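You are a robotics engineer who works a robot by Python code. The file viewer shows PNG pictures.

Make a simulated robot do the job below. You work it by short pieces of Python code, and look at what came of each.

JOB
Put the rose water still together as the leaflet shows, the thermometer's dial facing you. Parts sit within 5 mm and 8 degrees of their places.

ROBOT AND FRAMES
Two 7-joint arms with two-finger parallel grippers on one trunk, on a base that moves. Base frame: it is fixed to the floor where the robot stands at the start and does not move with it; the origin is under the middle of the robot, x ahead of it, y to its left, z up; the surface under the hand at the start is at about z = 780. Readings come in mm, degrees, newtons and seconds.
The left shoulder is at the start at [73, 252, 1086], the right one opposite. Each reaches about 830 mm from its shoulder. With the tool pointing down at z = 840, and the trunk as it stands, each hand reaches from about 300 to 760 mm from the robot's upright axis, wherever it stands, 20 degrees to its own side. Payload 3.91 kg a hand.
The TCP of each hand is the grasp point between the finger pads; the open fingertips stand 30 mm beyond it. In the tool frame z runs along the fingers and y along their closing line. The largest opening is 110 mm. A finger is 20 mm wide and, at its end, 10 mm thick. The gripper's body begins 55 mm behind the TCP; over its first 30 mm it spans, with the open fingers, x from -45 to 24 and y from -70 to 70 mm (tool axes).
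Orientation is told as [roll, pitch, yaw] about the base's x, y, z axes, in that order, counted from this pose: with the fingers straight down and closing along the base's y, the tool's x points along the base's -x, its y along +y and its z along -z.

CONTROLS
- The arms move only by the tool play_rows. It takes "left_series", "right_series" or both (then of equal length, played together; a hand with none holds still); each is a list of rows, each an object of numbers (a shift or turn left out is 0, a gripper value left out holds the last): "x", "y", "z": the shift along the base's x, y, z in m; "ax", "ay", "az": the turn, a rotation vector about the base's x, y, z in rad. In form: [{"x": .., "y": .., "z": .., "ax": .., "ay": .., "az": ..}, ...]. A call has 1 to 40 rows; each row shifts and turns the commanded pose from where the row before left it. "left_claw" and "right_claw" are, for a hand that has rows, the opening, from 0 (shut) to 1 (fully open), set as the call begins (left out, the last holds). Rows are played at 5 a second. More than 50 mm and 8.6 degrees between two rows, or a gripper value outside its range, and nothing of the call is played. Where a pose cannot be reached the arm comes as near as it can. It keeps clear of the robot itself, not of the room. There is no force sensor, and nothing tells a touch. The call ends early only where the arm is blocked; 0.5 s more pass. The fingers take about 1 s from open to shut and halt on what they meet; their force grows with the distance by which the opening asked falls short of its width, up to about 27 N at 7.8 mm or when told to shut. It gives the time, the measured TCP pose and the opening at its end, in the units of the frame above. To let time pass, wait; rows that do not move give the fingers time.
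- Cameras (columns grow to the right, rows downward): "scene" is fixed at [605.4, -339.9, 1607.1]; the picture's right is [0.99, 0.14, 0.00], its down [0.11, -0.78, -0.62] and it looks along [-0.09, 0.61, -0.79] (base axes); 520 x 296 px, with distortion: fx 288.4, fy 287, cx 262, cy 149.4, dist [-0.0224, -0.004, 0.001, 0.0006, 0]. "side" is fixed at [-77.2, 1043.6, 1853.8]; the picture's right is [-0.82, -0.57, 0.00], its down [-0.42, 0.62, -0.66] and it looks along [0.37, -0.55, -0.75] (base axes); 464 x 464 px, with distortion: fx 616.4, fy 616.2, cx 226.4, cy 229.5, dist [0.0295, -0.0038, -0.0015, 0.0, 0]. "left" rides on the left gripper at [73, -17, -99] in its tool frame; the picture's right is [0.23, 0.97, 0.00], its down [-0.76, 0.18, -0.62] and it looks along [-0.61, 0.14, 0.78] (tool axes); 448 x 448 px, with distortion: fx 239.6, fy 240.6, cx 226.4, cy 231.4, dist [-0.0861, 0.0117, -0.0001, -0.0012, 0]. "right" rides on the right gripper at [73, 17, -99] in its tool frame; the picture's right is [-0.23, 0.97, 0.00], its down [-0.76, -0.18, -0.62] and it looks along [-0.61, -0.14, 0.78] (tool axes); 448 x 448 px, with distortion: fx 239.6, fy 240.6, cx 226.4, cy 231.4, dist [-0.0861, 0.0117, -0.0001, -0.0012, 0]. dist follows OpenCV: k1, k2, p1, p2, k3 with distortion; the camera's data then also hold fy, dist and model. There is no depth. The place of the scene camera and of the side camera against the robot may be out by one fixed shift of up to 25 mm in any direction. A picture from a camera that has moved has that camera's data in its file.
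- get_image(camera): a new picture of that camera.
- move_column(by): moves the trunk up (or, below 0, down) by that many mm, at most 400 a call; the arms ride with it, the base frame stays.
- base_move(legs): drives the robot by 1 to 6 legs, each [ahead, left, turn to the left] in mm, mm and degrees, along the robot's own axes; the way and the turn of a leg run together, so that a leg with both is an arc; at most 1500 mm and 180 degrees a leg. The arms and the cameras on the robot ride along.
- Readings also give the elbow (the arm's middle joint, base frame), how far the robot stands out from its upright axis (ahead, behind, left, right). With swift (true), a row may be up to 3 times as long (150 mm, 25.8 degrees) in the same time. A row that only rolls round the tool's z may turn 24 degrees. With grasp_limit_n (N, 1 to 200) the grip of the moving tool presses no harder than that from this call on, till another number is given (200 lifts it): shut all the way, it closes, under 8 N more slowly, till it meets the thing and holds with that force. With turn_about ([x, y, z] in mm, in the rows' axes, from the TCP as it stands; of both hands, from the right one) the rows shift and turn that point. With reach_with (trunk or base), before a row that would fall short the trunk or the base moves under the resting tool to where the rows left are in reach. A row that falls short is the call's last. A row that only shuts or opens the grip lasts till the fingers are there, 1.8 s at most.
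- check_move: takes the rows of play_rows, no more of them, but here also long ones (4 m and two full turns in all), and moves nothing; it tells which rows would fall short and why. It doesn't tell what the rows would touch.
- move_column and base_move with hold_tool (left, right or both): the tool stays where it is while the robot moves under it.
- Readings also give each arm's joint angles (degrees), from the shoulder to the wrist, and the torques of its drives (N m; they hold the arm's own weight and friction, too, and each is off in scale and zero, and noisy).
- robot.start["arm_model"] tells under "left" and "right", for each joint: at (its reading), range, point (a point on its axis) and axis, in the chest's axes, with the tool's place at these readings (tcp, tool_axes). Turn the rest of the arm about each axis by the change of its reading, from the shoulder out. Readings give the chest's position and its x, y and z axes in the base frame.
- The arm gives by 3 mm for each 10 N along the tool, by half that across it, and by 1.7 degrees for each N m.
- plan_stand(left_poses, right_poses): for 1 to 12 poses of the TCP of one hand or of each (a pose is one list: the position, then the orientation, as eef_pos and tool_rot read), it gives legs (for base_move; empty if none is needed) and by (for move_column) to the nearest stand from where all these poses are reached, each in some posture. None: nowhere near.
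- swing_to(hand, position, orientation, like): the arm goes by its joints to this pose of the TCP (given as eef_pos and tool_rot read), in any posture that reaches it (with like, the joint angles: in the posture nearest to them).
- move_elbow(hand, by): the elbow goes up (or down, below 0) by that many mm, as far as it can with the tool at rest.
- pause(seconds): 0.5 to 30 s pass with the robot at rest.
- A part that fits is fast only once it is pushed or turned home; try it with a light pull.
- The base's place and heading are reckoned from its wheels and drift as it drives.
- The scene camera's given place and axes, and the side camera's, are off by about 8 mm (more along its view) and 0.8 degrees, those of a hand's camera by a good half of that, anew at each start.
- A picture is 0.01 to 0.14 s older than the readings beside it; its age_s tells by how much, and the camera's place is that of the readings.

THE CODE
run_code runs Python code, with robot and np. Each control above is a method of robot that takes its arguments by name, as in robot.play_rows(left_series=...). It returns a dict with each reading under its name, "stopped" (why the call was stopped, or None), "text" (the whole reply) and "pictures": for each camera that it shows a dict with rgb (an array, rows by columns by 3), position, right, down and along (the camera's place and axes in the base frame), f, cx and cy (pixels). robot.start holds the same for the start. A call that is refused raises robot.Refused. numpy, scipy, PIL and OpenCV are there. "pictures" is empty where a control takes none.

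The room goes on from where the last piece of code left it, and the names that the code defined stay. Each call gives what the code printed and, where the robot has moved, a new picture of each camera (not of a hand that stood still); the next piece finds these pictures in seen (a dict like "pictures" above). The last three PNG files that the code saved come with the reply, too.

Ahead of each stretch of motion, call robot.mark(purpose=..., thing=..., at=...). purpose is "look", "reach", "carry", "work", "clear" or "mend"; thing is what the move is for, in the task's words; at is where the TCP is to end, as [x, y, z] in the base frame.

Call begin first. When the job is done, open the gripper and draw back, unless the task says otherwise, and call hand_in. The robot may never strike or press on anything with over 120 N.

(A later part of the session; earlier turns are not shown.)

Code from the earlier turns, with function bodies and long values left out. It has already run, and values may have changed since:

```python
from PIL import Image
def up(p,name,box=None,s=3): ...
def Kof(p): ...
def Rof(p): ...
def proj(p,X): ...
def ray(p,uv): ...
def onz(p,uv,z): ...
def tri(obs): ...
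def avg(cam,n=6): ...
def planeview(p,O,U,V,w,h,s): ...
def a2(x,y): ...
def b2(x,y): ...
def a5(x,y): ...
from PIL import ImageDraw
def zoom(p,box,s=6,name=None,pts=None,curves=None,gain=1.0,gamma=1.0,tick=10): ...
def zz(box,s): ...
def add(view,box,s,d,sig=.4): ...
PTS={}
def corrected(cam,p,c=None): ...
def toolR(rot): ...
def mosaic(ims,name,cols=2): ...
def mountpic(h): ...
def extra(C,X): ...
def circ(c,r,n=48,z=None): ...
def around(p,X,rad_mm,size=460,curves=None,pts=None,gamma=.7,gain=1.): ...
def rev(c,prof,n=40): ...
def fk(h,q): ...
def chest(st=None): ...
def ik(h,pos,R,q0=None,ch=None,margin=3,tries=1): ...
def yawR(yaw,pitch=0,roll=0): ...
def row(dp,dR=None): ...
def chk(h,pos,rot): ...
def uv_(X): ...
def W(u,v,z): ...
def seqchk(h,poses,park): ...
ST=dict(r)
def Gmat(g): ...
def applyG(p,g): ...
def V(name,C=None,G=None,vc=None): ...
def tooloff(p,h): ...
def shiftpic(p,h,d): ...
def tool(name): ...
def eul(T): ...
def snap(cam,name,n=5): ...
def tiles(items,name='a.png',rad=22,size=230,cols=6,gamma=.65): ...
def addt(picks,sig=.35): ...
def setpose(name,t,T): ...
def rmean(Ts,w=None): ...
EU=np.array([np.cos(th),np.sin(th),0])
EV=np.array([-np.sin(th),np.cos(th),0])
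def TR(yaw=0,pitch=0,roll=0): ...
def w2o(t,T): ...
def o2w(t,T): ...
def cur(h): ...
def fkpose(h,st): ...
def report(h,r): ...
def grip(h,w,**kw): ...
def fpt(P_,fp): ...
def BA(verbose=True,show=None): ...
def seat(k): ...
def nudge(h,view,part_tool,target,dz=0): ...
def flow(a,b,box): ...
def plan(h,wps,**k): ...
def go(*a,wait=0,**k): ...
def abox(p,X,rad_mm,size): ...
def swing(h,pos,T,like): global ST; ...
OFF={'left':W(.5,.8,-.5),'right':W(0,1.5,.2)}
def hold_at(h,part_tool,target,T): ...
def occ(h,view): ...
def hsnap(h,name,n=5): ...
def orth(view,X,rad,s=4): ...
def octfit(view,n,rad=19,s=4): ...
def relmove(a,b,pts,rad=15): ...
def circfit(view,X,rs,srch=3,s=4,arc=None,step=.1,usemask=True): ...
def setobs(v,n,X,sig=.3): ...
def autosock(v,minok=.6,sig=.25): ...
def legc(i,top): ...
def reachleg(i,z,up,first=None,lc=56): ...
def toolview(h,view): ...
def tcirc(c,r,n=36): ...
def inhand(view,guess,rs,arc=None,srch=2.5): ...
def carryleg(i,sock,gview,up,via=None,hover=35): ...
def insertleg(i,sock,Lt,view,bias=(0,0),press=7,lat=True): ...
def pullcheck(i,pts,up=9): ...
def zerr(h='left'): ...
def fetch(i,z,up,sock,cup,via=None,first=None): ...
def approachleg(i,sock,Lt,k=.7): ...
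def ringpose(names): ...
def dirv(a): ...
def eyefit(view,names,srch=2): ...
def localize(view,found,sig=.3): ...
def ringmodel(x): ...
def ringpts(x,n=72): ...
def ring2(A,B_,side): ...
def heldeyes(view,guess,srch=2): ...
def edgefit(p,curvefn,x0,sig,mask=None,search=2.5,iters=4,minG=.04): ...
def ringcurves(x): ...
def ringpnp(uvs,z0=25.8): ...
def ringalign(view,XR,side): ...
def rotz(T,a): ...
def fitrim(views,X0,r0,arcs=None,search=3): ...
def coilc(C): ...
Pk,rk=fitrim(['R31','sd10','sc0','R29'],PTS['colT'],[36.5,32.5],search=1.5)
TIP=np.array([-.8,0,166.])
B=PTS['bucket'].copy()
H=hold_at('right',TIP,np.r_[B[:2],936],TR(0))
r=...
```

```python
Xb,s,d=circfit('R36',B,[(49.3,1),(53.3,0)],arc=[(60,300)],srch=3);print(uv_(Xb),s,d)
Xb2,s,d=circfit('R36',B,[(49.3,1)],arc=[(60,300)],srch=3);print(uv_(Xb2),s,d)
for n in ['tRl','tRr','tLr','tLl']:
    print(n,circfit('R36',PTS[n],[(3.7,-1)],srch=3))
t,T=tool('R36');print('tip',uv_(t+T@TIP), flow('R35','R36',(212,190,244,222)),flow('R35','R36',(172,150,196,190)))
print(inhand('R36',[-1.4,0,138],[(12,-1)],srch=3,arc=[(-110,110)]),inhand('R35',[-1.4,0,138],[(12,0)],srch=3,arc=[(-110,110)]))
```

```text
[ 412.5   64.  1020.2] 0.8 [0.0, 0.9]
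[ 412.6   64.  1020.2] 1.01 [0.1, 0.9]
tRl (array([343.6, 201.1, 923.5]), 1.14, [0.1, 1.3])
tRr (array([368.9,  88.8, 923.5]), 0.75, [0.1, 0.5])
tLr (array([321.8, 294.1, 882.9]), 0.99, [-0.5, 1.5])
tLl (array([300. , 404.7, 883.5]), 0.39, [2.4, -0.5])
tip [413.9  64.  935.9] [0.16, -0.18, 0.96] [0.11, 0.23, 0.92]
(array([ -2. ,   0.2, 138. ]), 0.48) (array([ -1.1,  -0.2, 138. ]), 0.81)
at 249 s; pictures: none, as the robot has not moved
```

```python
P=nudge('right','R36',TIP,Xb+W(-.1,-.3,0))
z0=zerr('right')
r=go(right=[(P+[0,0,-8],TR(0),10,3),(P+[0,0,-22],TR(0),5)])
hsnap('right','R37')
print('zerr',z0,zerr('right'),flow('R36','R37',(212,190,244,222)),flow('R36','R37',(172,150,196,190)))
print(relmove('R36','R37',['tRl','tRr','tLr']))
t,T=tool('R37');print('tip',uv_(t+T@TIP),uv_(circfit('R37',B,[(49.3,1)],arc=[(60,300)],srch=3)[0]))
```

```text
correction [-1.5 -0.3  0. ]
right cmd [ 409.9   61.5 1080. ] | eef [1.9, 2.0, 0.6] [0.0, -0.1, 0.07] cam [1.5, 1.8, 0.6] [-0.01, -0.16, -0.01] fk [1.4, 0.6, 0.7] [-0.01, -0.16, -0.01] | grip 21.5 q [147.0, 26.0, -84.0, 115.0, -61.0, 95.0, -89.0] tq [15.38, -0.19, 6.7, -3.62, 0.11, 0.1, -0.02] chest [66.6, 149.6, 1096.6]
rows 5 t 250.7
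zerr -0.1396690984554425 0.6031554393580336 [0.21, -0.41, 0.79] [0.04, 0.04, 0.97]
([-2.62, 0.0, -19.01], 2, np.float64(0.15))
tip [412.8  63.4 914.6] [ 413.3   63.9 1020.2]
at 251 s; pictures: scene, right, side
```

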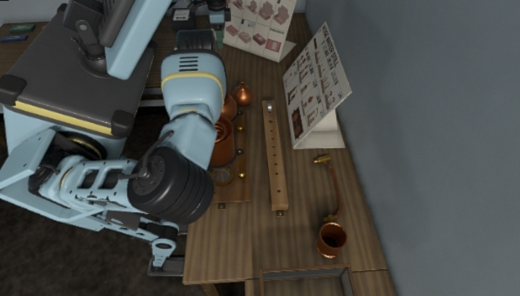

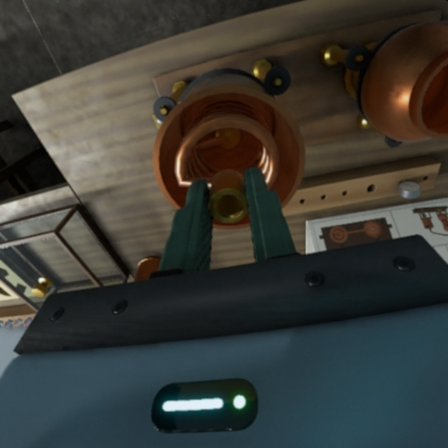

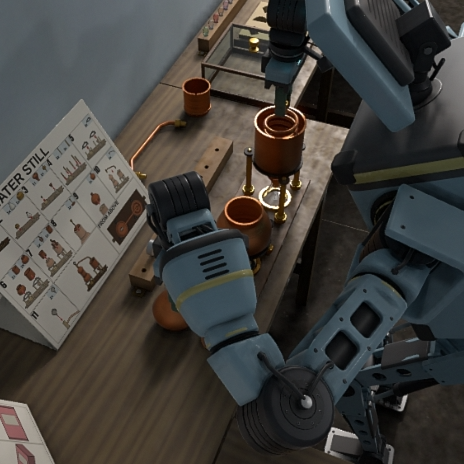

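```python
P=cur('right')[0].copy();P[2]=1058
r=go(right=[(P,TR(0),6)])
hsnap('right','R38')
print('zerr',zerr('right'),flow('R37','R38',(212,190,244,222)),flow('R37','R38',(172,150,196,190)))
print(relmove('R37','R38',['tRl','tRr','tLr']))
t,T=tool('R38');print('tip',uv_(t+T@TIP),uv_(t),uv_(circfit('R38',B,[(49.3,1)],arc=[(60,300)],srch=3)[0]))
snap('side','sd14');snap('scene','sc14')
mosaic([around(V('R38'),B,70,600),around(V('sd14'),W(412,62,930),130,600)],'a.png',2)
```

```text
right cmd [ 409.9   61.5 1058. ] | eef [1.9, 1.8, 3.2] [0.0, 0.0, -0.03] cam [1.8, 2.3, 2.8] [0.08, -0.06, 0.03] fk [1.8, 1.7, 3.5] [-0.01, -0.02, 0.04] | grip 21.5 q [145.0, 26.0, -85.0, 116.0, -63.0, 94.0, -88.0] tq [13.85, -0.33, 5.42, -1.91, 0.18, -0.19, -0.02] chest [66.5, 149.8, 1096.7]
rows 5 t 251.9
zerr 3.024283829156957 [0.02, 0.03, 0.99] [0.27, 0.05, 0.96]
([-2.4, -2.42, -0.74], 1, np.float64(0.0))
tip [412.6  63.7 895. ] [ 411.8   63.6 1061. ] [ 412.4   63.7 1020.2]
at 252 s; pictures: scene, right, side, a.png
```

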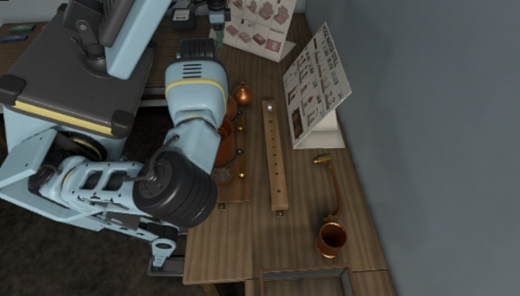

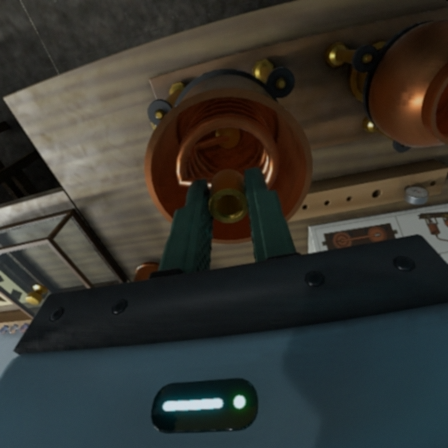

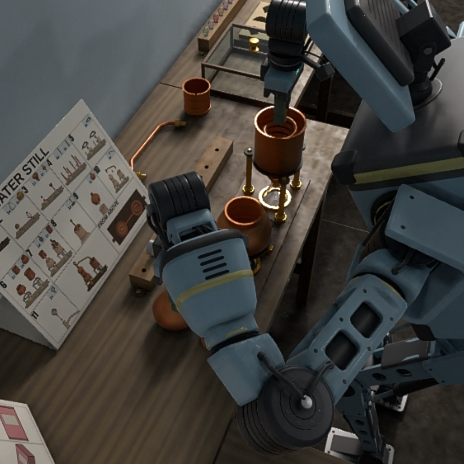

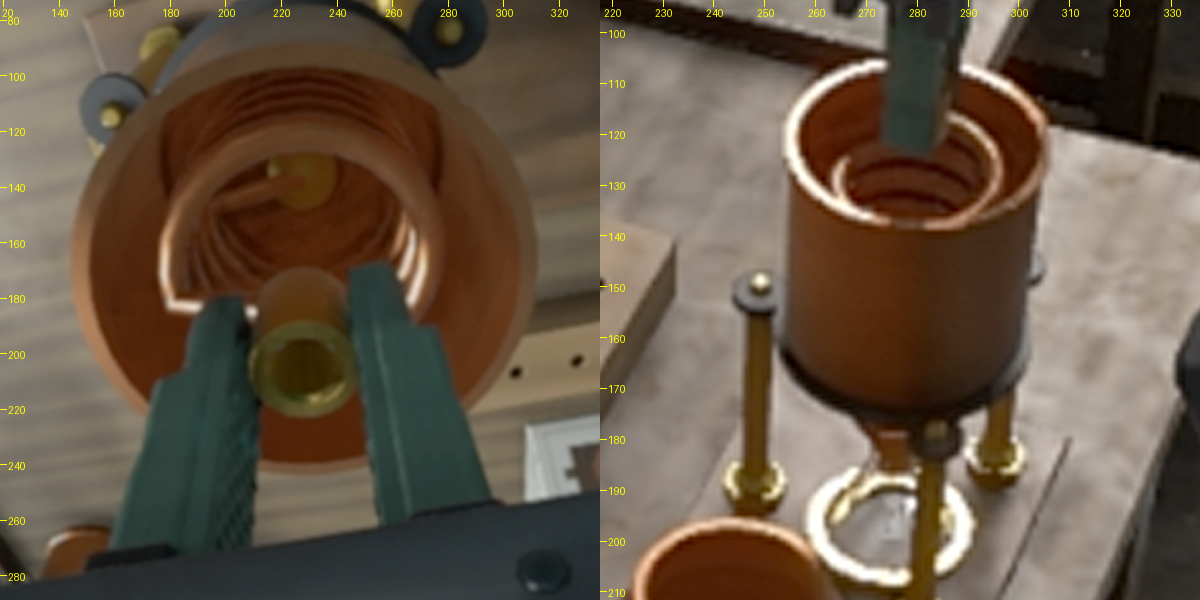

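```python
P=cur('right')[0].copy();P[2]=1054
robot.mark(purpose='work',thing='coil',at=w2o(P,TR(0))[0].tolist())
r=go(right=[(P,TR(0),3)])
hsnap('right','R39')
print('zerr',zerr('right'),flow('R38','R39',(212,190,244,222)),flow('R38','R39',(172,150,196,190)),flow('R38','R39',(140,95,180,150)),flow('R38','R39',(270,65,310,120)))
t,T=tool('R39');print(uv_(t))
```

```text
right cmd [ 409.9   61.5 1054. ] | eef [1.9, 1.8, 7.1] [0.1, -0.2, -0.23] cam [2.1, 2.2, 8.5] [0.09, -0.32, -0.06] fk [2.0, 1.3, 7.0] [0.1, -0.14, -0.08] | grip 21.5 q [145.0, 26.0, -85.0, 117.0, -63.0, 93.0, -88.0] tq [10.09, -1.84, 3.04, -0.35, 0.43, -0.4, 0.07] chest [66.3, 149.6, 1096.8]
rows 2 t 252.4
zerr 7.790246194900419 [0.07, 0.11, 0.99] [-0.16, 0.02, 1.0] [-0.36, -0.21, 1.0] [-0.28, -0.62, 0.99]
[ 411.9   63.5 1061.8]
at 252 s; pictures: scene, side
```

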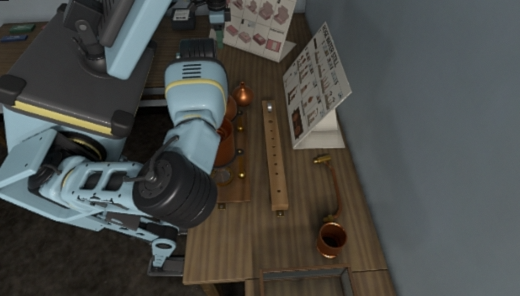

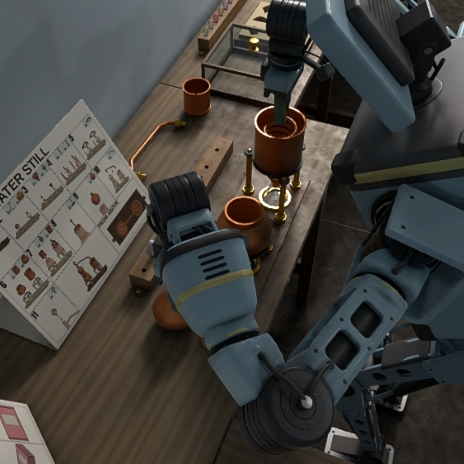

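```python
print(uv_(Pk))
Xk,rk=fitrim(['R35','sc14','sd14','sc12','sd12'],Pk,[36,31.7])
cc=lambda X:[circ(X,36),circ(X,31.7),circ(np.r_[X[:2],778.7],30),circ(np.r_[X[:2],791],36.5)]
mosaic([around(V(v),Xk-[0,0,40],70,480,curves=cc(Xk)) for v in ['R35','R32','sc14','sd14']]+[around(V(v),Xk-[0,0,40],70,480) for v in ['R32','sd14']],'a.png',3)
ims=[]
for v in ['sc14','sd14','R32','R35','R31']:
    ims.append(Image.fromarray((255*(np.clip(planeview(V(v),W(820,130,787),-EV,-EU,300,160,2.3),0,255)/255.)**.7).astype(np.uint8)))
mosaic(ims,'b.png',2)
```

```text
[ 718.7 -189.3  859. ]
rim [ 718.8 -189.3  858.8] [31.7 31.9] n 488 med 0.23
at 252 s; pictures: a.png, b.png
```

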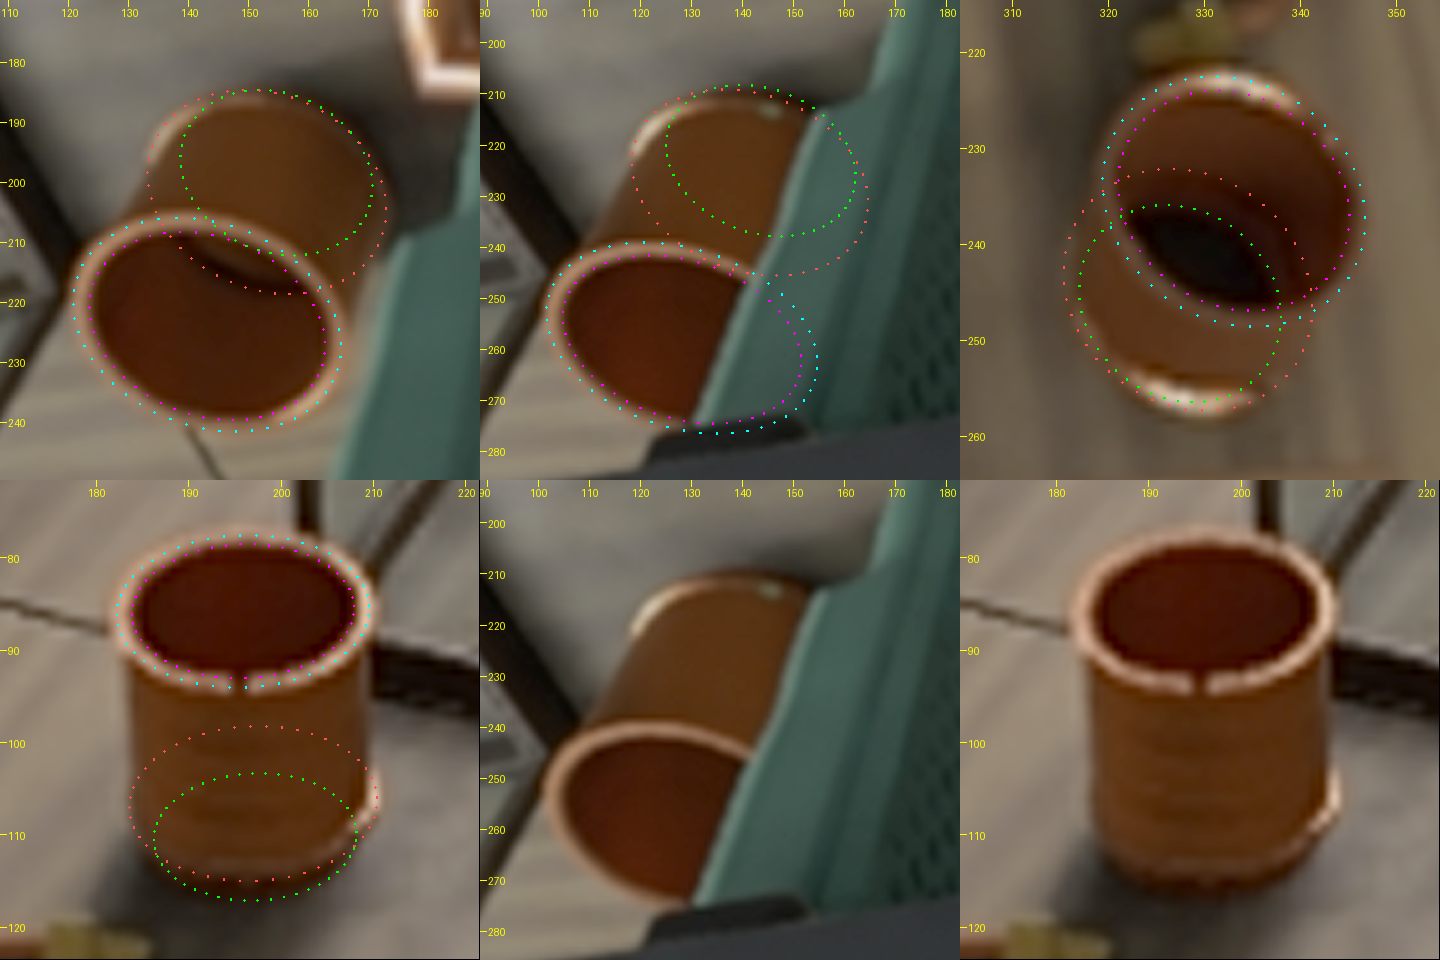

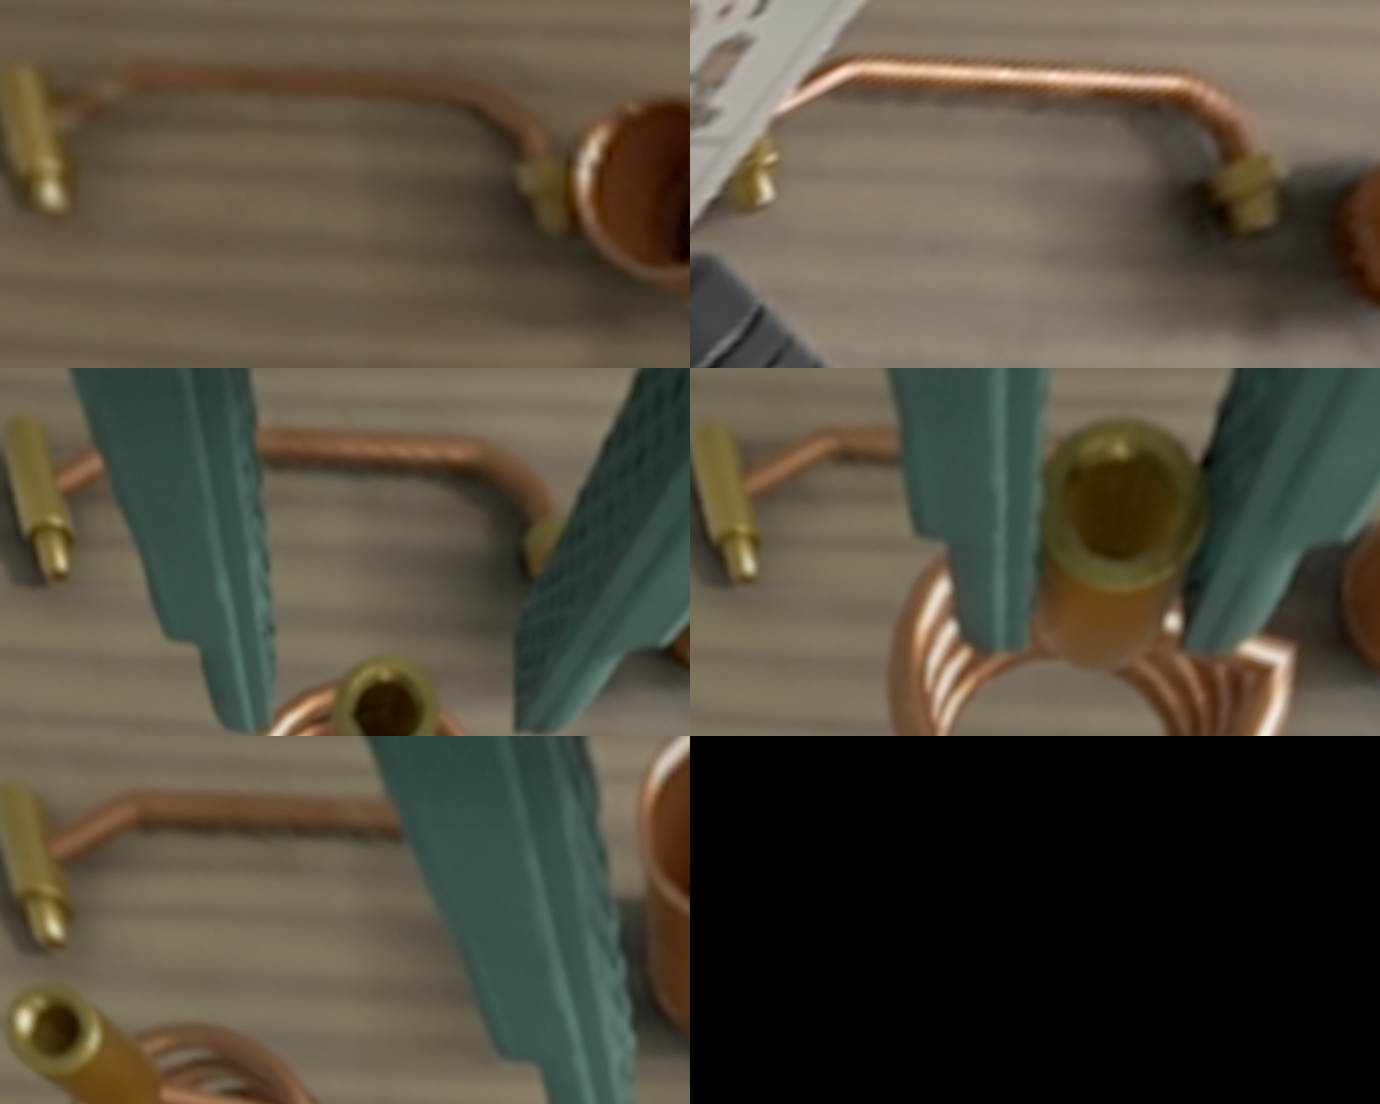

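```python
P=cur('right')[0].copy();P[2]=1061
robot.mark(purpose='clear',thing='coil',at=w2o(P+[0,0,45],TR(0))[0].tolist())
r=go(right=[(P,TR(0),5)])
TK=TR(0,-15)
G=Xk+W(-3.2,0,-5)-OFF['right']
print(uv_(G),uv_(TK[:,2]))
wp=[(P+[0,0,50],TR(0),25,18),(W(520,-30,1100),TR(0,-5),48,60),(G-TK[:,2]*75,TK,48,40),(G,TK,22)]
go(right=wp,dry=True)
```

```text
right cmd [ 409.9   61.5 1061. ] | eef [1.6, 1.9, 0.1] [0.1, -0.1, -0.13] cam [1.5, 1.3, 0.8] [0.02, -0.18, -0.05] fk [1.8, 1.7, -0.1] [0.04, -0.04, -0.04] | grip 21.5 q [145.0, 26.0, -85.0, 117.0, -63.0, 94.0, -88.0] tq [14.5, 0.32, 6.65, -2.18, 0.2, -0.21, 0.0] chest [66.8, 149.8, 1096.5]
rows 2 t 253.1
[ 715.4 -190.6  853.8] [ 0.3 -0.  -1. ]
CHECK 17 every row is in reach
at 253 s; pictures: scene, side
```

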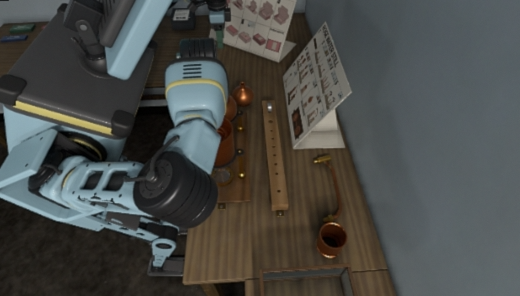

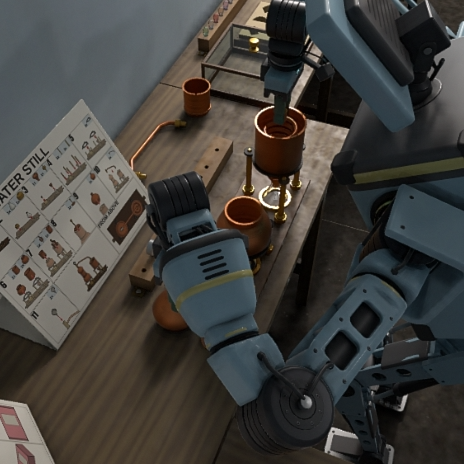

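```python
r=go(right=[(P+[0,0,45],TR(0),25)],rc=100,wait=2)
hsnap('right','R40')
robot.mark(purpose='reach',thing='column',at=w2o(G,TK)[0].tolist())
r=go(right=[(W(520,-30,1100),TR(0,-5),48,60),(G-TK[:,2]*75,TK,48,40),(G,TK,22)])
hsnap('right','R41');snap('side','sd15');snap('scene','sc15')
t,T=tool('R41');print(uv_(t),T.T@(Xk-t))
print(circfit('R41',Xk,[(31.7,1),(36,0)],srch=4))
CI=W(412.3,63,1049.7)
mosaic([around(V('R41'),Xk,80,700,curves=cc(Xk)),around(V('R40'),CI,60,700,curves=[circ(CI,11),circ(CI,7),circ(B,49.3)])],'a.png',2)
zoom(V('R41'),(0,0,448,448),2.2,name='b.png',gamma=.7,tick=50)
```

```text
right cmd [ 409.9   61.5 1106. ] | eef [0.8, 0.2, 0.8] [0.1, -0.1, -0.13] cam [0.8, 0.8, 1.8] [0.03, -0.12, -0.03] fk [1.0, 1.2, 0.7] [0.03, -0.1, 0.03] | grip 99.7 q [149.0, 25.0, -82.0, 112.0, -58.0, 98.0, -90.0] tq [15.79, 0.08, 6.6, -3.74, 0.01, 0.07, -0.01] chest [66.6, 149.7, 1096.8]
rows 6 t 255.4
right cmd [ 715.4 -190.6  853.8] | eef [1.3, 0.6, 0.2] [-0.29, 0.2, -0.01] cam [0.8, 0.4, 1.2] [-0.31, 0.1, 0.15] fk [0.1, 0.6, -0.0] [-0.24, 0.08, 0.07] | grip 99.7 q [119.0, 40.0, -96.0, 69.0, -96.0, 70.0, -149.0] tq [21.73, 0.7, 7.31, -0.04, -0.21, -0.24, -0.02] chest [66.0, 149.5, 1098.4]
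rows 16 t 259.1
[ 716.4 -190.1  854.5] [-3.4  0.8 -3.5]
(array([743.5, -26.3, 858.8]), 0.97, [0.8, 0.2])
at 259 s; pictures: scene, right, side, a.png, b.png
```

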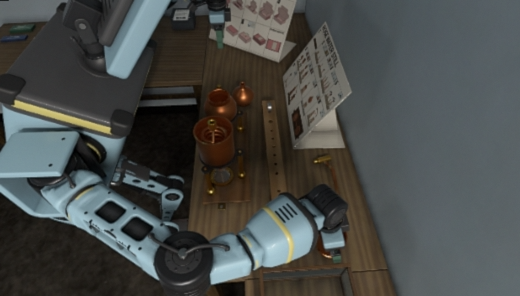

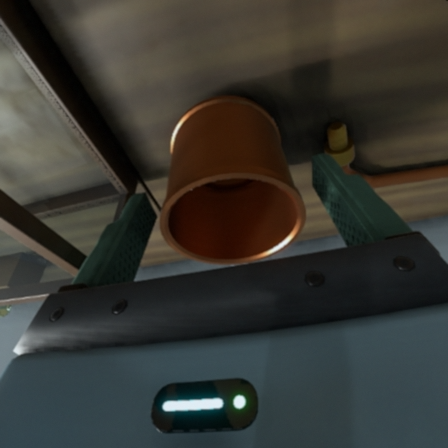

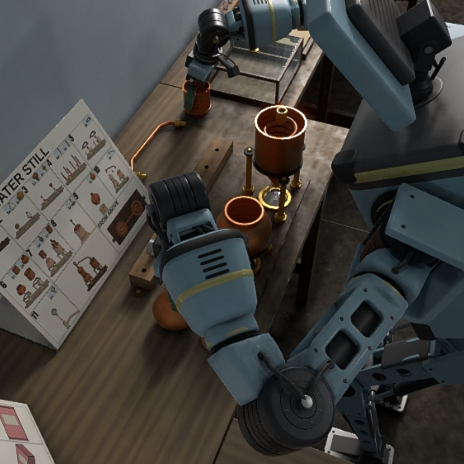

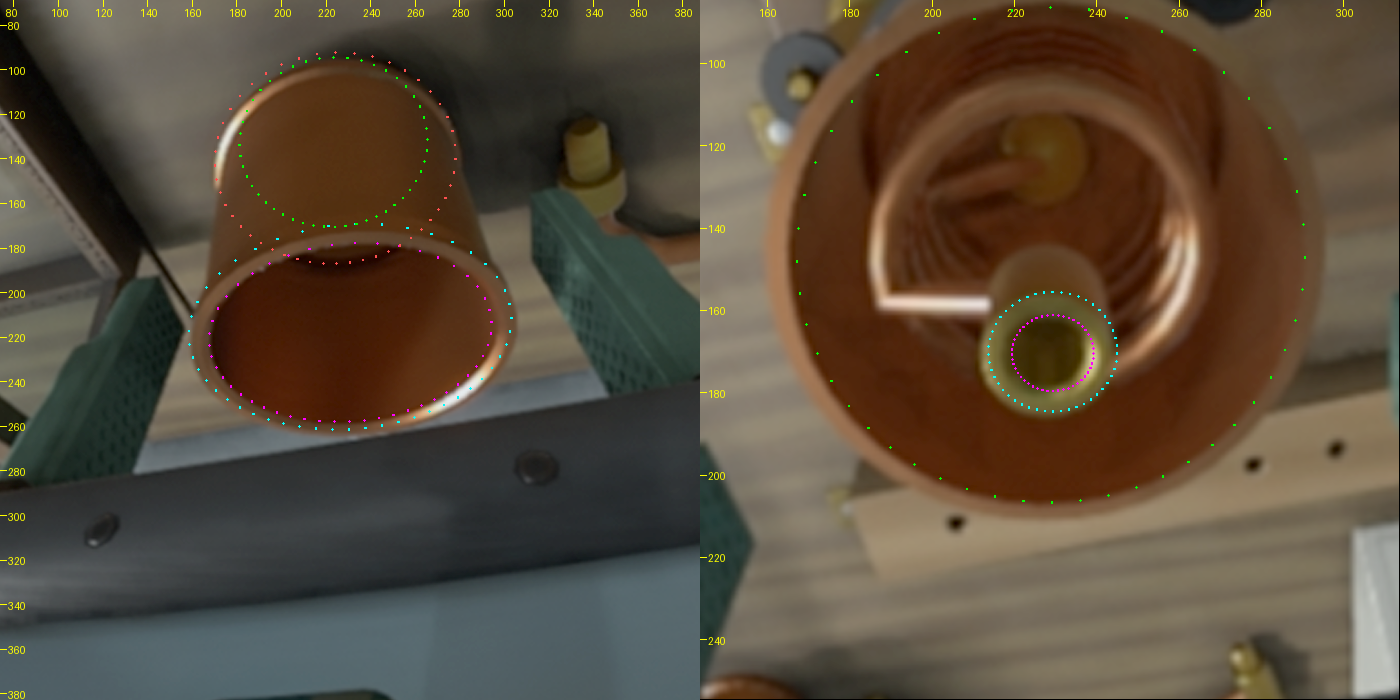

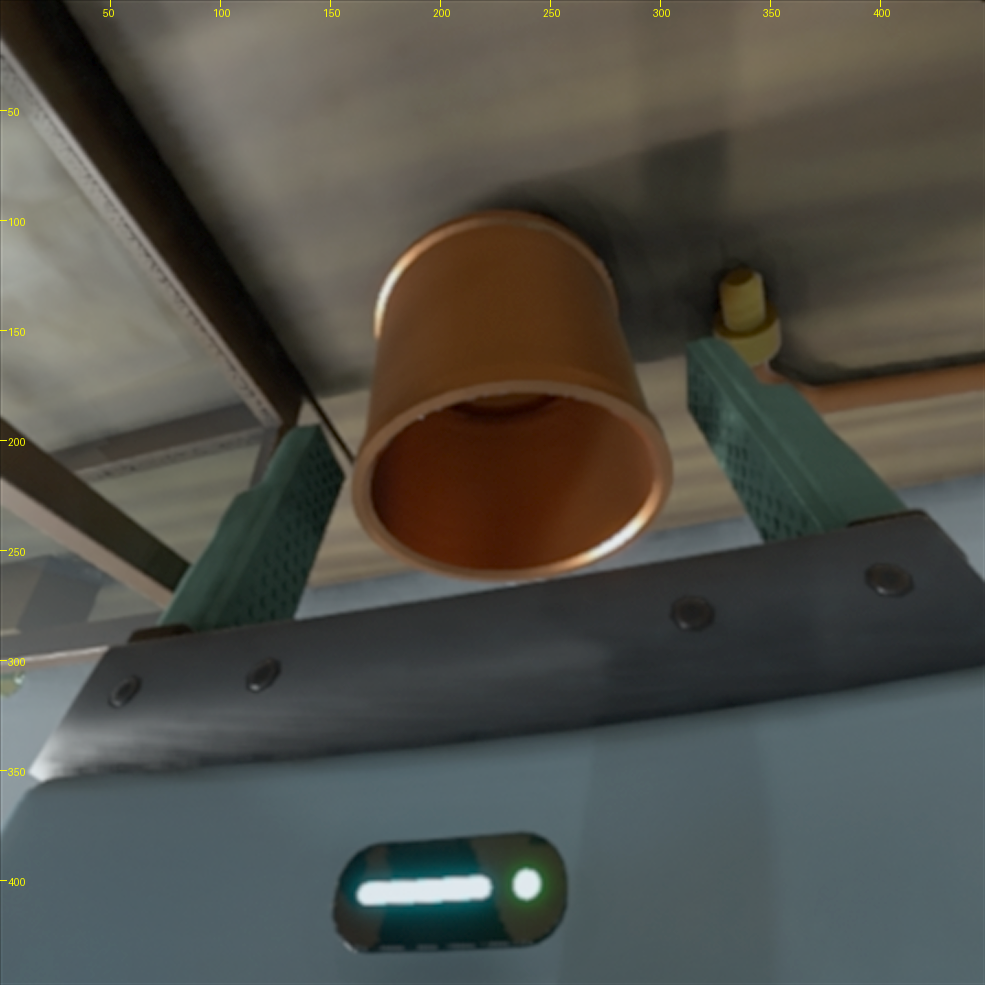

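```python
grip('right',0)
hsnap('right','R42')
Xk2,rk=fitrim(['R41','R35','sc14','sd14'],Xk+W(.8,.2,0),[37,32.3],search=1.5)
Xk3,rk3=fitrim(['R42'],Xk+W(.8,.2,0),[37,32.3],search=2)
print(flow('R41','R42',(175,90,285,170)),flow('R41','R42',(170,170,300,262)))
t,T=tool('R42')
cc=lambda X:[circ(X,37),circ(X,32.3),circ(np.r_[X[:2],778.7],30),circ(np.r_[X[:2],795],36.7)]
mosaic([around(V('R42'),Xk,70,900,curves=cc(Xk2))],'a.png',1)
```

```text
right cmd [ 715.4 -190.6  853.8] | eef [1.7, 0.3, 0.3] [-0.19, 0.1, 0.01] cam [1.1, 0.2, 1.2] [-0.29, 0.08, 0.12] fk [0.7, 1.2, 0.5] [-0.2, 0.01, 0.17] | grip 72.7 q [119.0, 39.0, -96.0, 69.0, -96.0, 70.0, -149.0] tq [21.47, 0.65, 7.66, 0.16, 0.01, -0.12, -0.08] chest [66.0, 149.4, 1098.3]
rows 1 t 259.9
rim [ 718.2 -188.5  859.8] [36.1 31.8] n 288 med 0.29
rim [ 633.8 -176.7  925.4] [3.5 3.5] n 49 med 0.15
[-1.9, 0.46, 1.0] [-2.42, 0.43, 0.97]
at 260 s; pictures: scene, right, side, a.png
```

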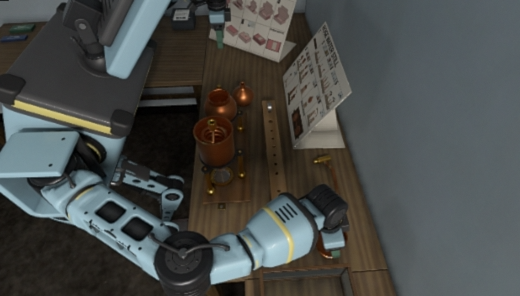

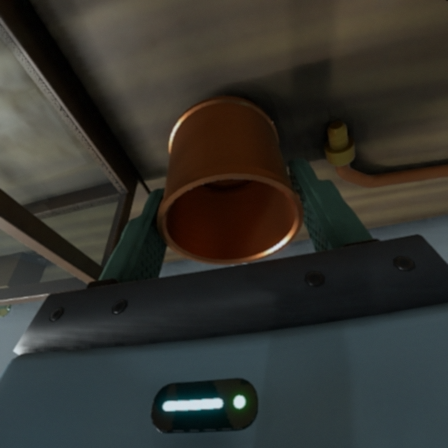

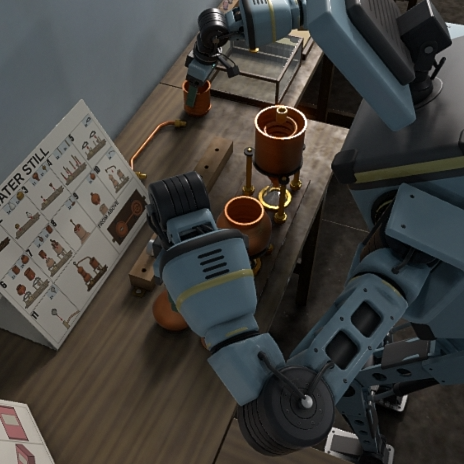

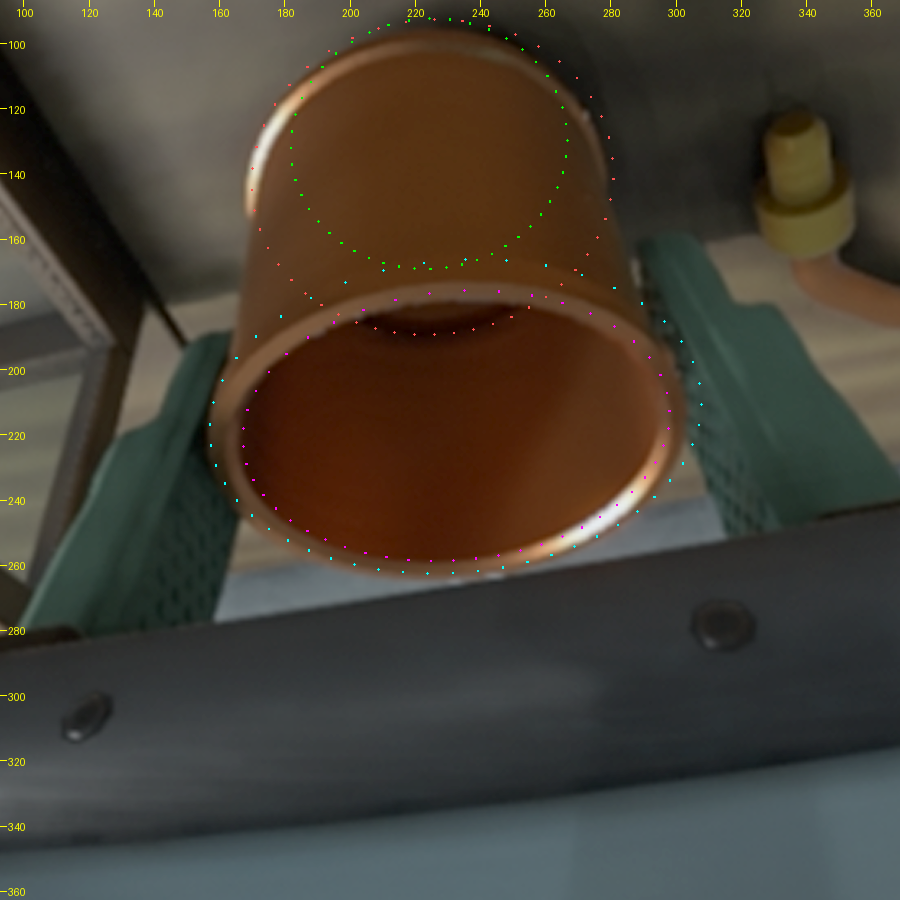

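```python
t,T=tool('R42')
Xt,s,d=circfit('R42',np.r_[Xk[:2],859],[(36.5,0),(32,0)],srch=3);print(uv_(Xt),s,d)
for zb in (793,796,799): print(zb,[ (uv_(q[0]),q[1]) for q in [circfit('R42',np.r_[Xt[:2],zb],[(36.5,0)],arc=[(100,260)],srch=4)]])
KT=T.T@(Xt-t);KB=T.T@(np.r_[Xt[:2],778.7]-t);print(KT,KB)
TK2=TK@(TK.T@T).T if False else TK
POT=PTS['pot'].copy()
H=hold_at('right',KB,np.r_[POT[:2],977],TK);print(uv_(H))
p0=cur('right')[0]
robot.mark(purpose='carry',thing='column',at=w2o(H-[0,0,32],TK)[0].tolist())
r=go(right=[(p0+[0,0,60],TK,25,35),(W(590,-20,1040),TK,48,70),(W(535,200,1085),TK,48,60),(H+[0,0,25],TK,40,20),(H,TK,15)])
if r:
    hsnap('right','R43');snap('side','sd16');snap('scene','sc16')
    t,T=tool('R43');kb=t+T@KB;kt=t+T@KT;print(uv_(kb),uv_(kt),flow('R42','R43',(185,100,275,170)),flow('R42','R43',(170,170,300,262)))
    cs=[circ(POT,37.5),circ(POT,32.7),circ(kb,30),circ(kt,36.5)]
    mosaic([around(V('R43'),kb,75,700,curves=cs),around(V('sd16'),kb,75,700,curves=cs)],'a.png',2)
```

```text
[ 719.6 -190.3  859. ] 1.06 [0.8, -1.0]
793 [(array([ 720.2, -190.2,  793. ]), 1.17)]
796 [(array([ 720.2, -190.4,  796. ]), 1.22)]
799 [(array([ 719.1, -190.2,  799. ]), 1.29)]
[-3.8  0.  -3.6] [16.8  0.4 74. ]
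[ 408.8  271.  1052.9]
right cmd [ 408.8  271.  1052.9] | eef [2.0, 0.9, 0.4] [-0.19, 0.1, 0.01] cam [-0.5, 0.5, 0.3] [-0.3, 0.04, 0.07] fk [1.0, 1.9, 0.2] [-0.28, 0.04, 0.07] | grip 72.7 q [153.0, -10.0, -91.0, 92.0, -73.0, 86.0, -79.0] tq [14.42, 6.69, 7.26, -3.91, -0.28, -0.01, -0.09] chest [65.6, 150.6, 1098.0]
rows 20 t 264.7
[412.4 271.7 977.4] [ 412.4  271.7 1057.7] [-8.02, 7.61, 0.67] [-0.1, 0.17, 0.87]
at 265 s; pictures: scene, right, side, a.png
```

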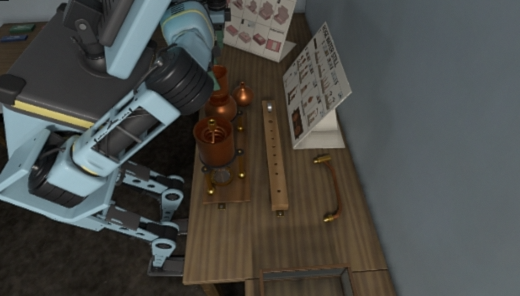

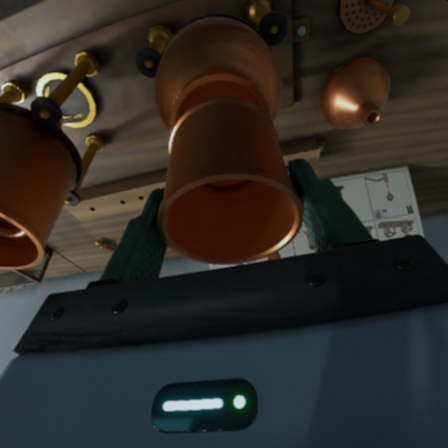

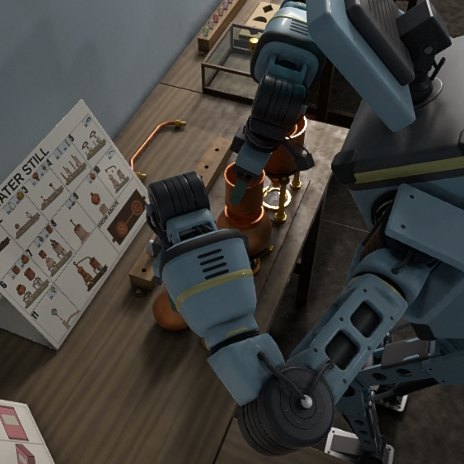

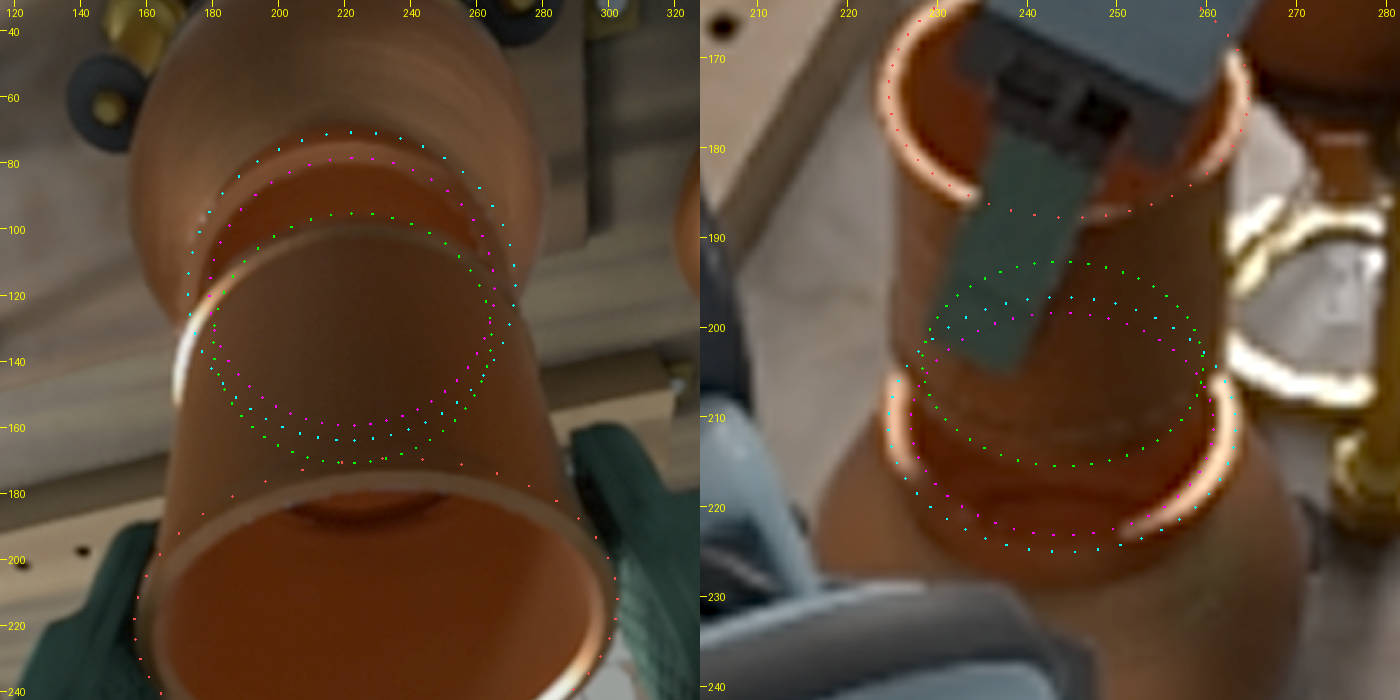

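```python
Xp,s,d=circfit('R43',POT,[(32.7,1),(37.3,-1)],arc=[(115,245)],srch=3);print(uv_(Xp),s,d)
print(circfit('R43',POT,[(32.7,1)],arc=[(110,250)],srch=3)[1:])
for n in ['tLl','tLr','tRl']: print(n,circfit('R43',PTS[n],[(3.7,-1)],srch=3)[1:])
for v in ['R42','R43']:
    t,T=tool(v);g=KB+(KT-KB)*(20/80.3)
    print(v,inhand(v,g,[(36.5,0)],arc=[(100,260)],srch=3),g,inhand(v,KT,[(36.5,0),(32,0)],srch=3))
t,T=tool('R43');print(uv_(t+T@KB))
mosaic([around(V('R43'),POT,50,900,curves=[circ(Xp,37.3),circ(Xp,32.7)],gamma=.6)],'a.png',1)
```

```text
[412.4 270.1 959.7] 0.69 [0.5, -2.5]
(0.88, [0.3, -2.5])
tLl (1.12, [-0.7, -0.1])
tLr (0.97, [-0.2, -0.5])
tRl (1.07, [0.6, 0.1])
R42 (array([12.1,  0.4, 54.6]), 1.29) [11.7  0.3 54.7] (array([-3.8,  0. , -3.6]), 1.04)
R43 (array([12.1,  0.2, 54.6]), 1.05) [11.7  0.3 54.7] (array([-4. , -0.1, -3.5]), 0.95)
[412.4 271.7 977.4]
at 265 s; pictures: a.png
```

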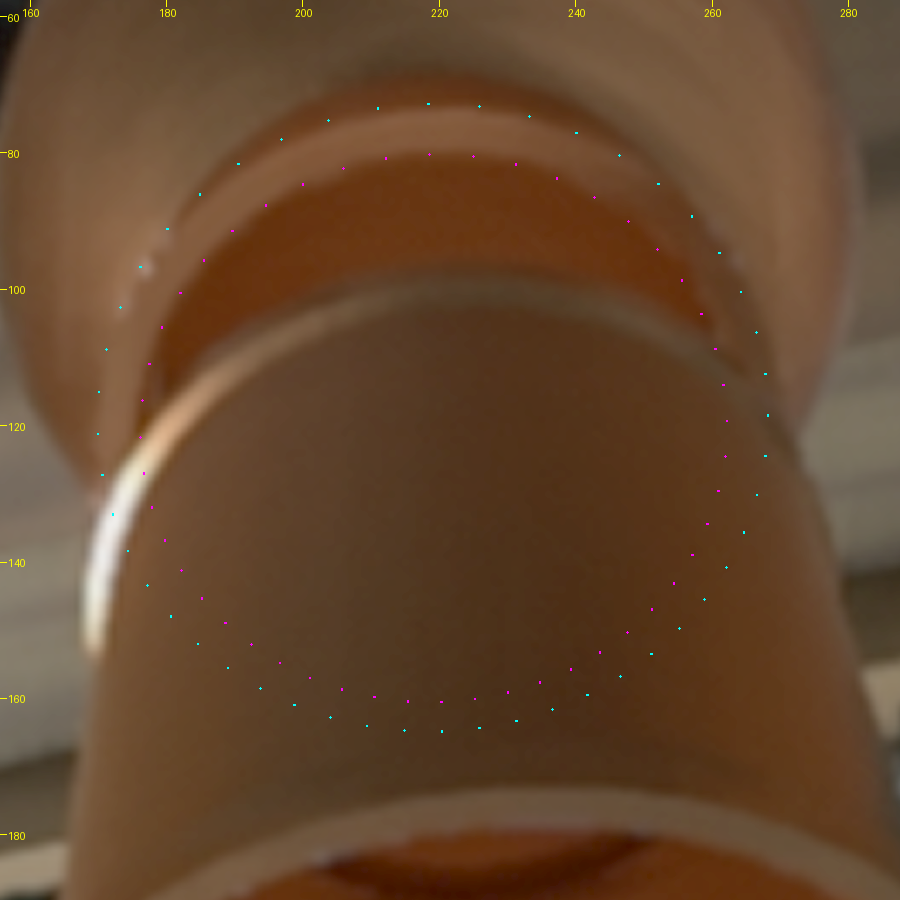

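```python
Xp2,rp=fitrim(['sd15','sc15','R36','R37','R40','sd14'],POT,[37.3,32.7],search=2)
for v in ['sd15','sc15','R36','R40','L26','L25']:
    try: print(v,circfit(v,POT,[(32.7,1),(37.3,0)],srch=4)[1:])
    except Exception as e: print(v,e)
im,ok=orth('R43',POT,50,9)
I=Image.fromarray(np.clip(255*(im/255.)**.55*1.3,0,255).astype(np.uint8));d=ImageDraw.Draw(I)
for rr in (32.7,37.3):
    for a in np.radians(np.arange(0,360,6)):
        x,y=(50+rr*np.cos(a))*9,(50+rr*np.sin(a))*9;d.ellipse([x-1,y-1,x+1,y+1],fill=(0,255,255))
I.save('a.png')
```

```text
rim [413.  271.7 960.7] [32.9 32.9] n 433 med 0.28
sd15 (1.2, [1.1, -1.8])
sc15 (0.38, [0.8, -1.9])
R36 (0.79, [1.2, -0.1])
R40 (0.78, [1.5, -2.0])
L26 (0.0, [-4.0, -4.0])
L25 (0.83, [1.3, -1.8])
at 265 s; pictures: a.png
```

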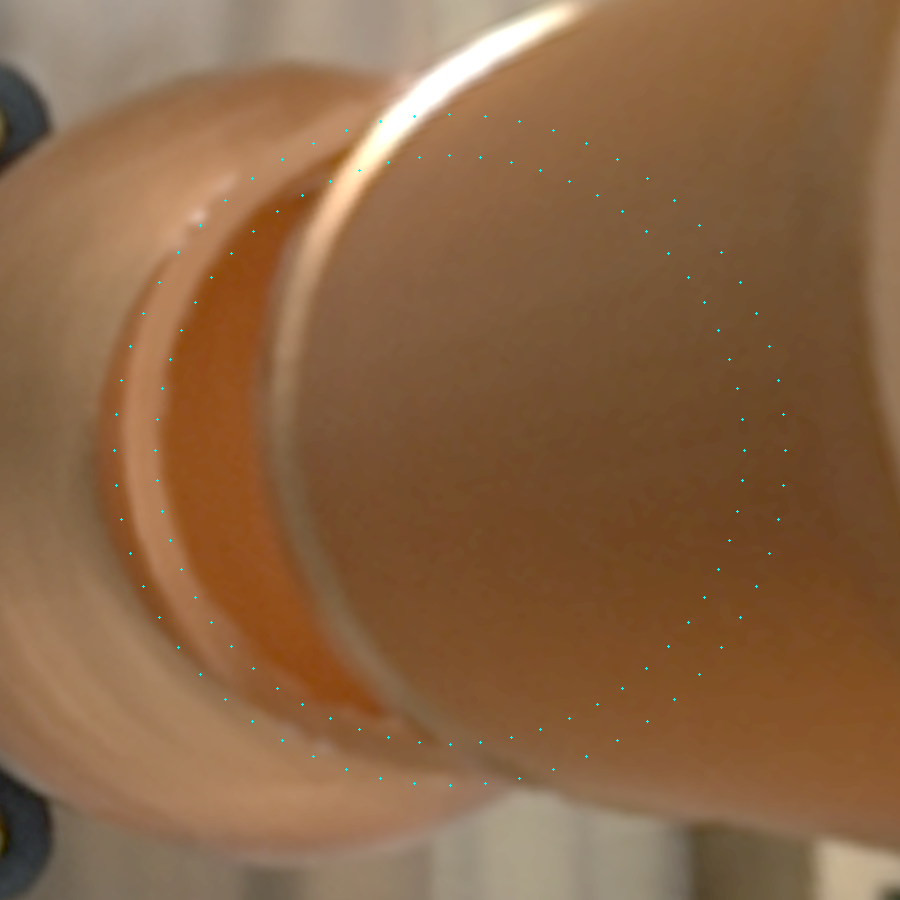

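```python
PTS['pot']=W(412.8,270.9,959.7)
P=nudge('right','R43',KB+[.4,-.1,0],W(412.5,270.4,959.7))
r=go(right=[(P+[0,0,-9],TK,10,3),(P+[0,0,-27],TK,5)])
hsnap('right','R44')
t,T=tool('R44');g=KB+(KT-KB)*(20/80.3)
print('zerr',zerr('right'),uv_(t+T@KB),inhand('R44',g,[(36.5,0)],arc=[(100,260)],srch=3),inhand('R44',KT,[(36.5,0),(32,0)],srch=3))
snap('side','sd17')
mosaic([around(V('R44'),POT,60,600,gamma=.6),around(V('sd17'),POT,60,600)],'a.png',2)
```

```text
correction [ 0.5 -1.2  0. ]
right cmd [ 409.3  269.7 1025.9] | eef [0.4, 2.1, 3.6] [-0.19, 0.2, 0.01] cam [0.4, 0.4, 2.2] [-0.17, 0.11, 0.16] fk [-0.1, 1.2, 3.7] [-0.18, 0.02, 0.12] | grip 72.7 q [156.0, -11.0, -97.0, 94.0, -71.0, 79.0, -79.0] tq [14.33, 6.65, 6.95, -3.84, -0.33, 0.1, -0.07] chest [65.6, 149.2, 1099.8]
rows 6 t 266.2
zerr 2.9086495211897727 [412.4 271.2 952.9] (array([12.7,  1.1, 54.4]), 1.1) (array([-4. , -0.1, -3.5]), 0.97)
at 266 s; pictures: scene, right, side, a.png
```

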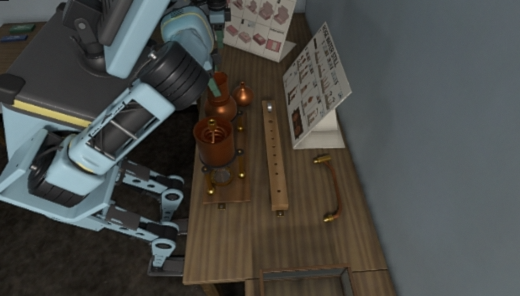

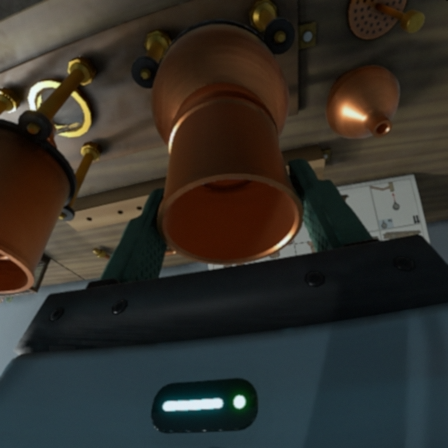

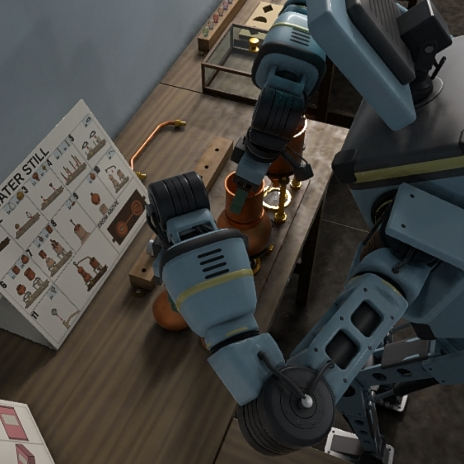

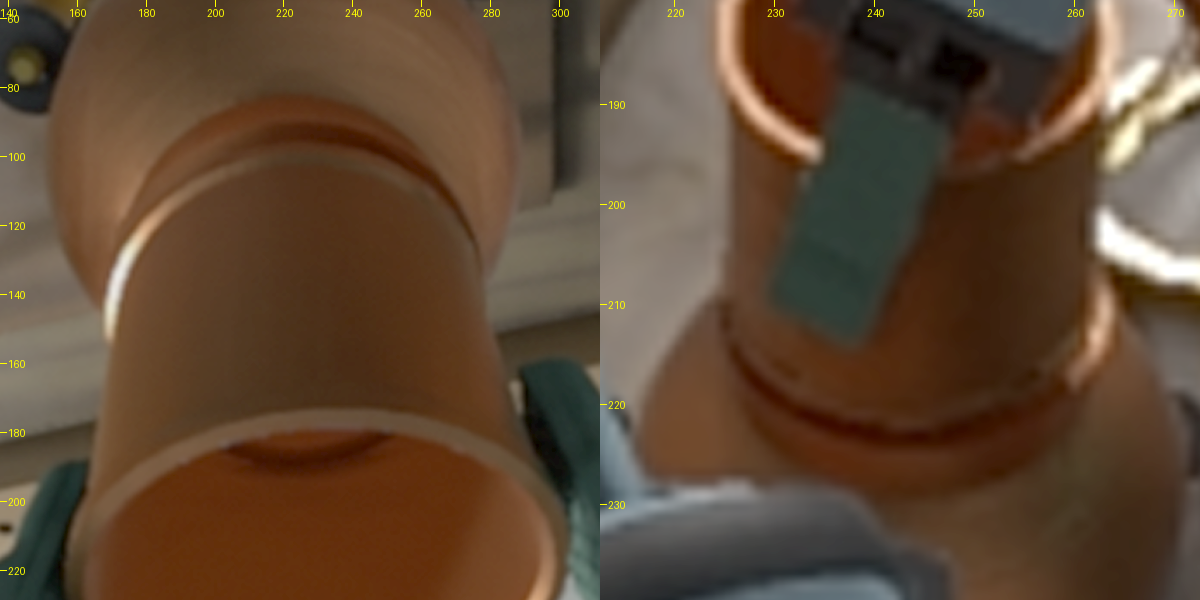

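```python
P=cur('right')[0]+[0,0,-12]
r=go(right=[(P,TK,4)])
hsnap('right','R45')
t,T=tool('R45')
print('zerr',zerr('right'),uv_(t+T@KB),inhand('R45',g,[(36.5,0)],arc=[(100,260)],srch=3),inhand('R45',KT,[(36.5,0),(32,0)],srch=3))
snap('side','sd18')
mosaic([around(V('R45'),POT,60,600,gamma=.6),around(V('sd18'),POT,60,600)],'a.png',2)
```

```text
CHECK 4 right hand would fall short: row 2, 3 (row 2: the arm would meet the robot's body; short by 3.0 mm and 0.0 degrees; another posture of the arm reaches the last pose; with reach_with the robot looks for a place from which the rows are in reach)
zerr 2.9086495211897727 [412.4 271.2 952.9] (array([12.7,  1.1, 54.4]), 1.1) (array([-4. ,  0. , -3.5]), 0.97)
at 266 s; pictures: scene, side, a.png
```

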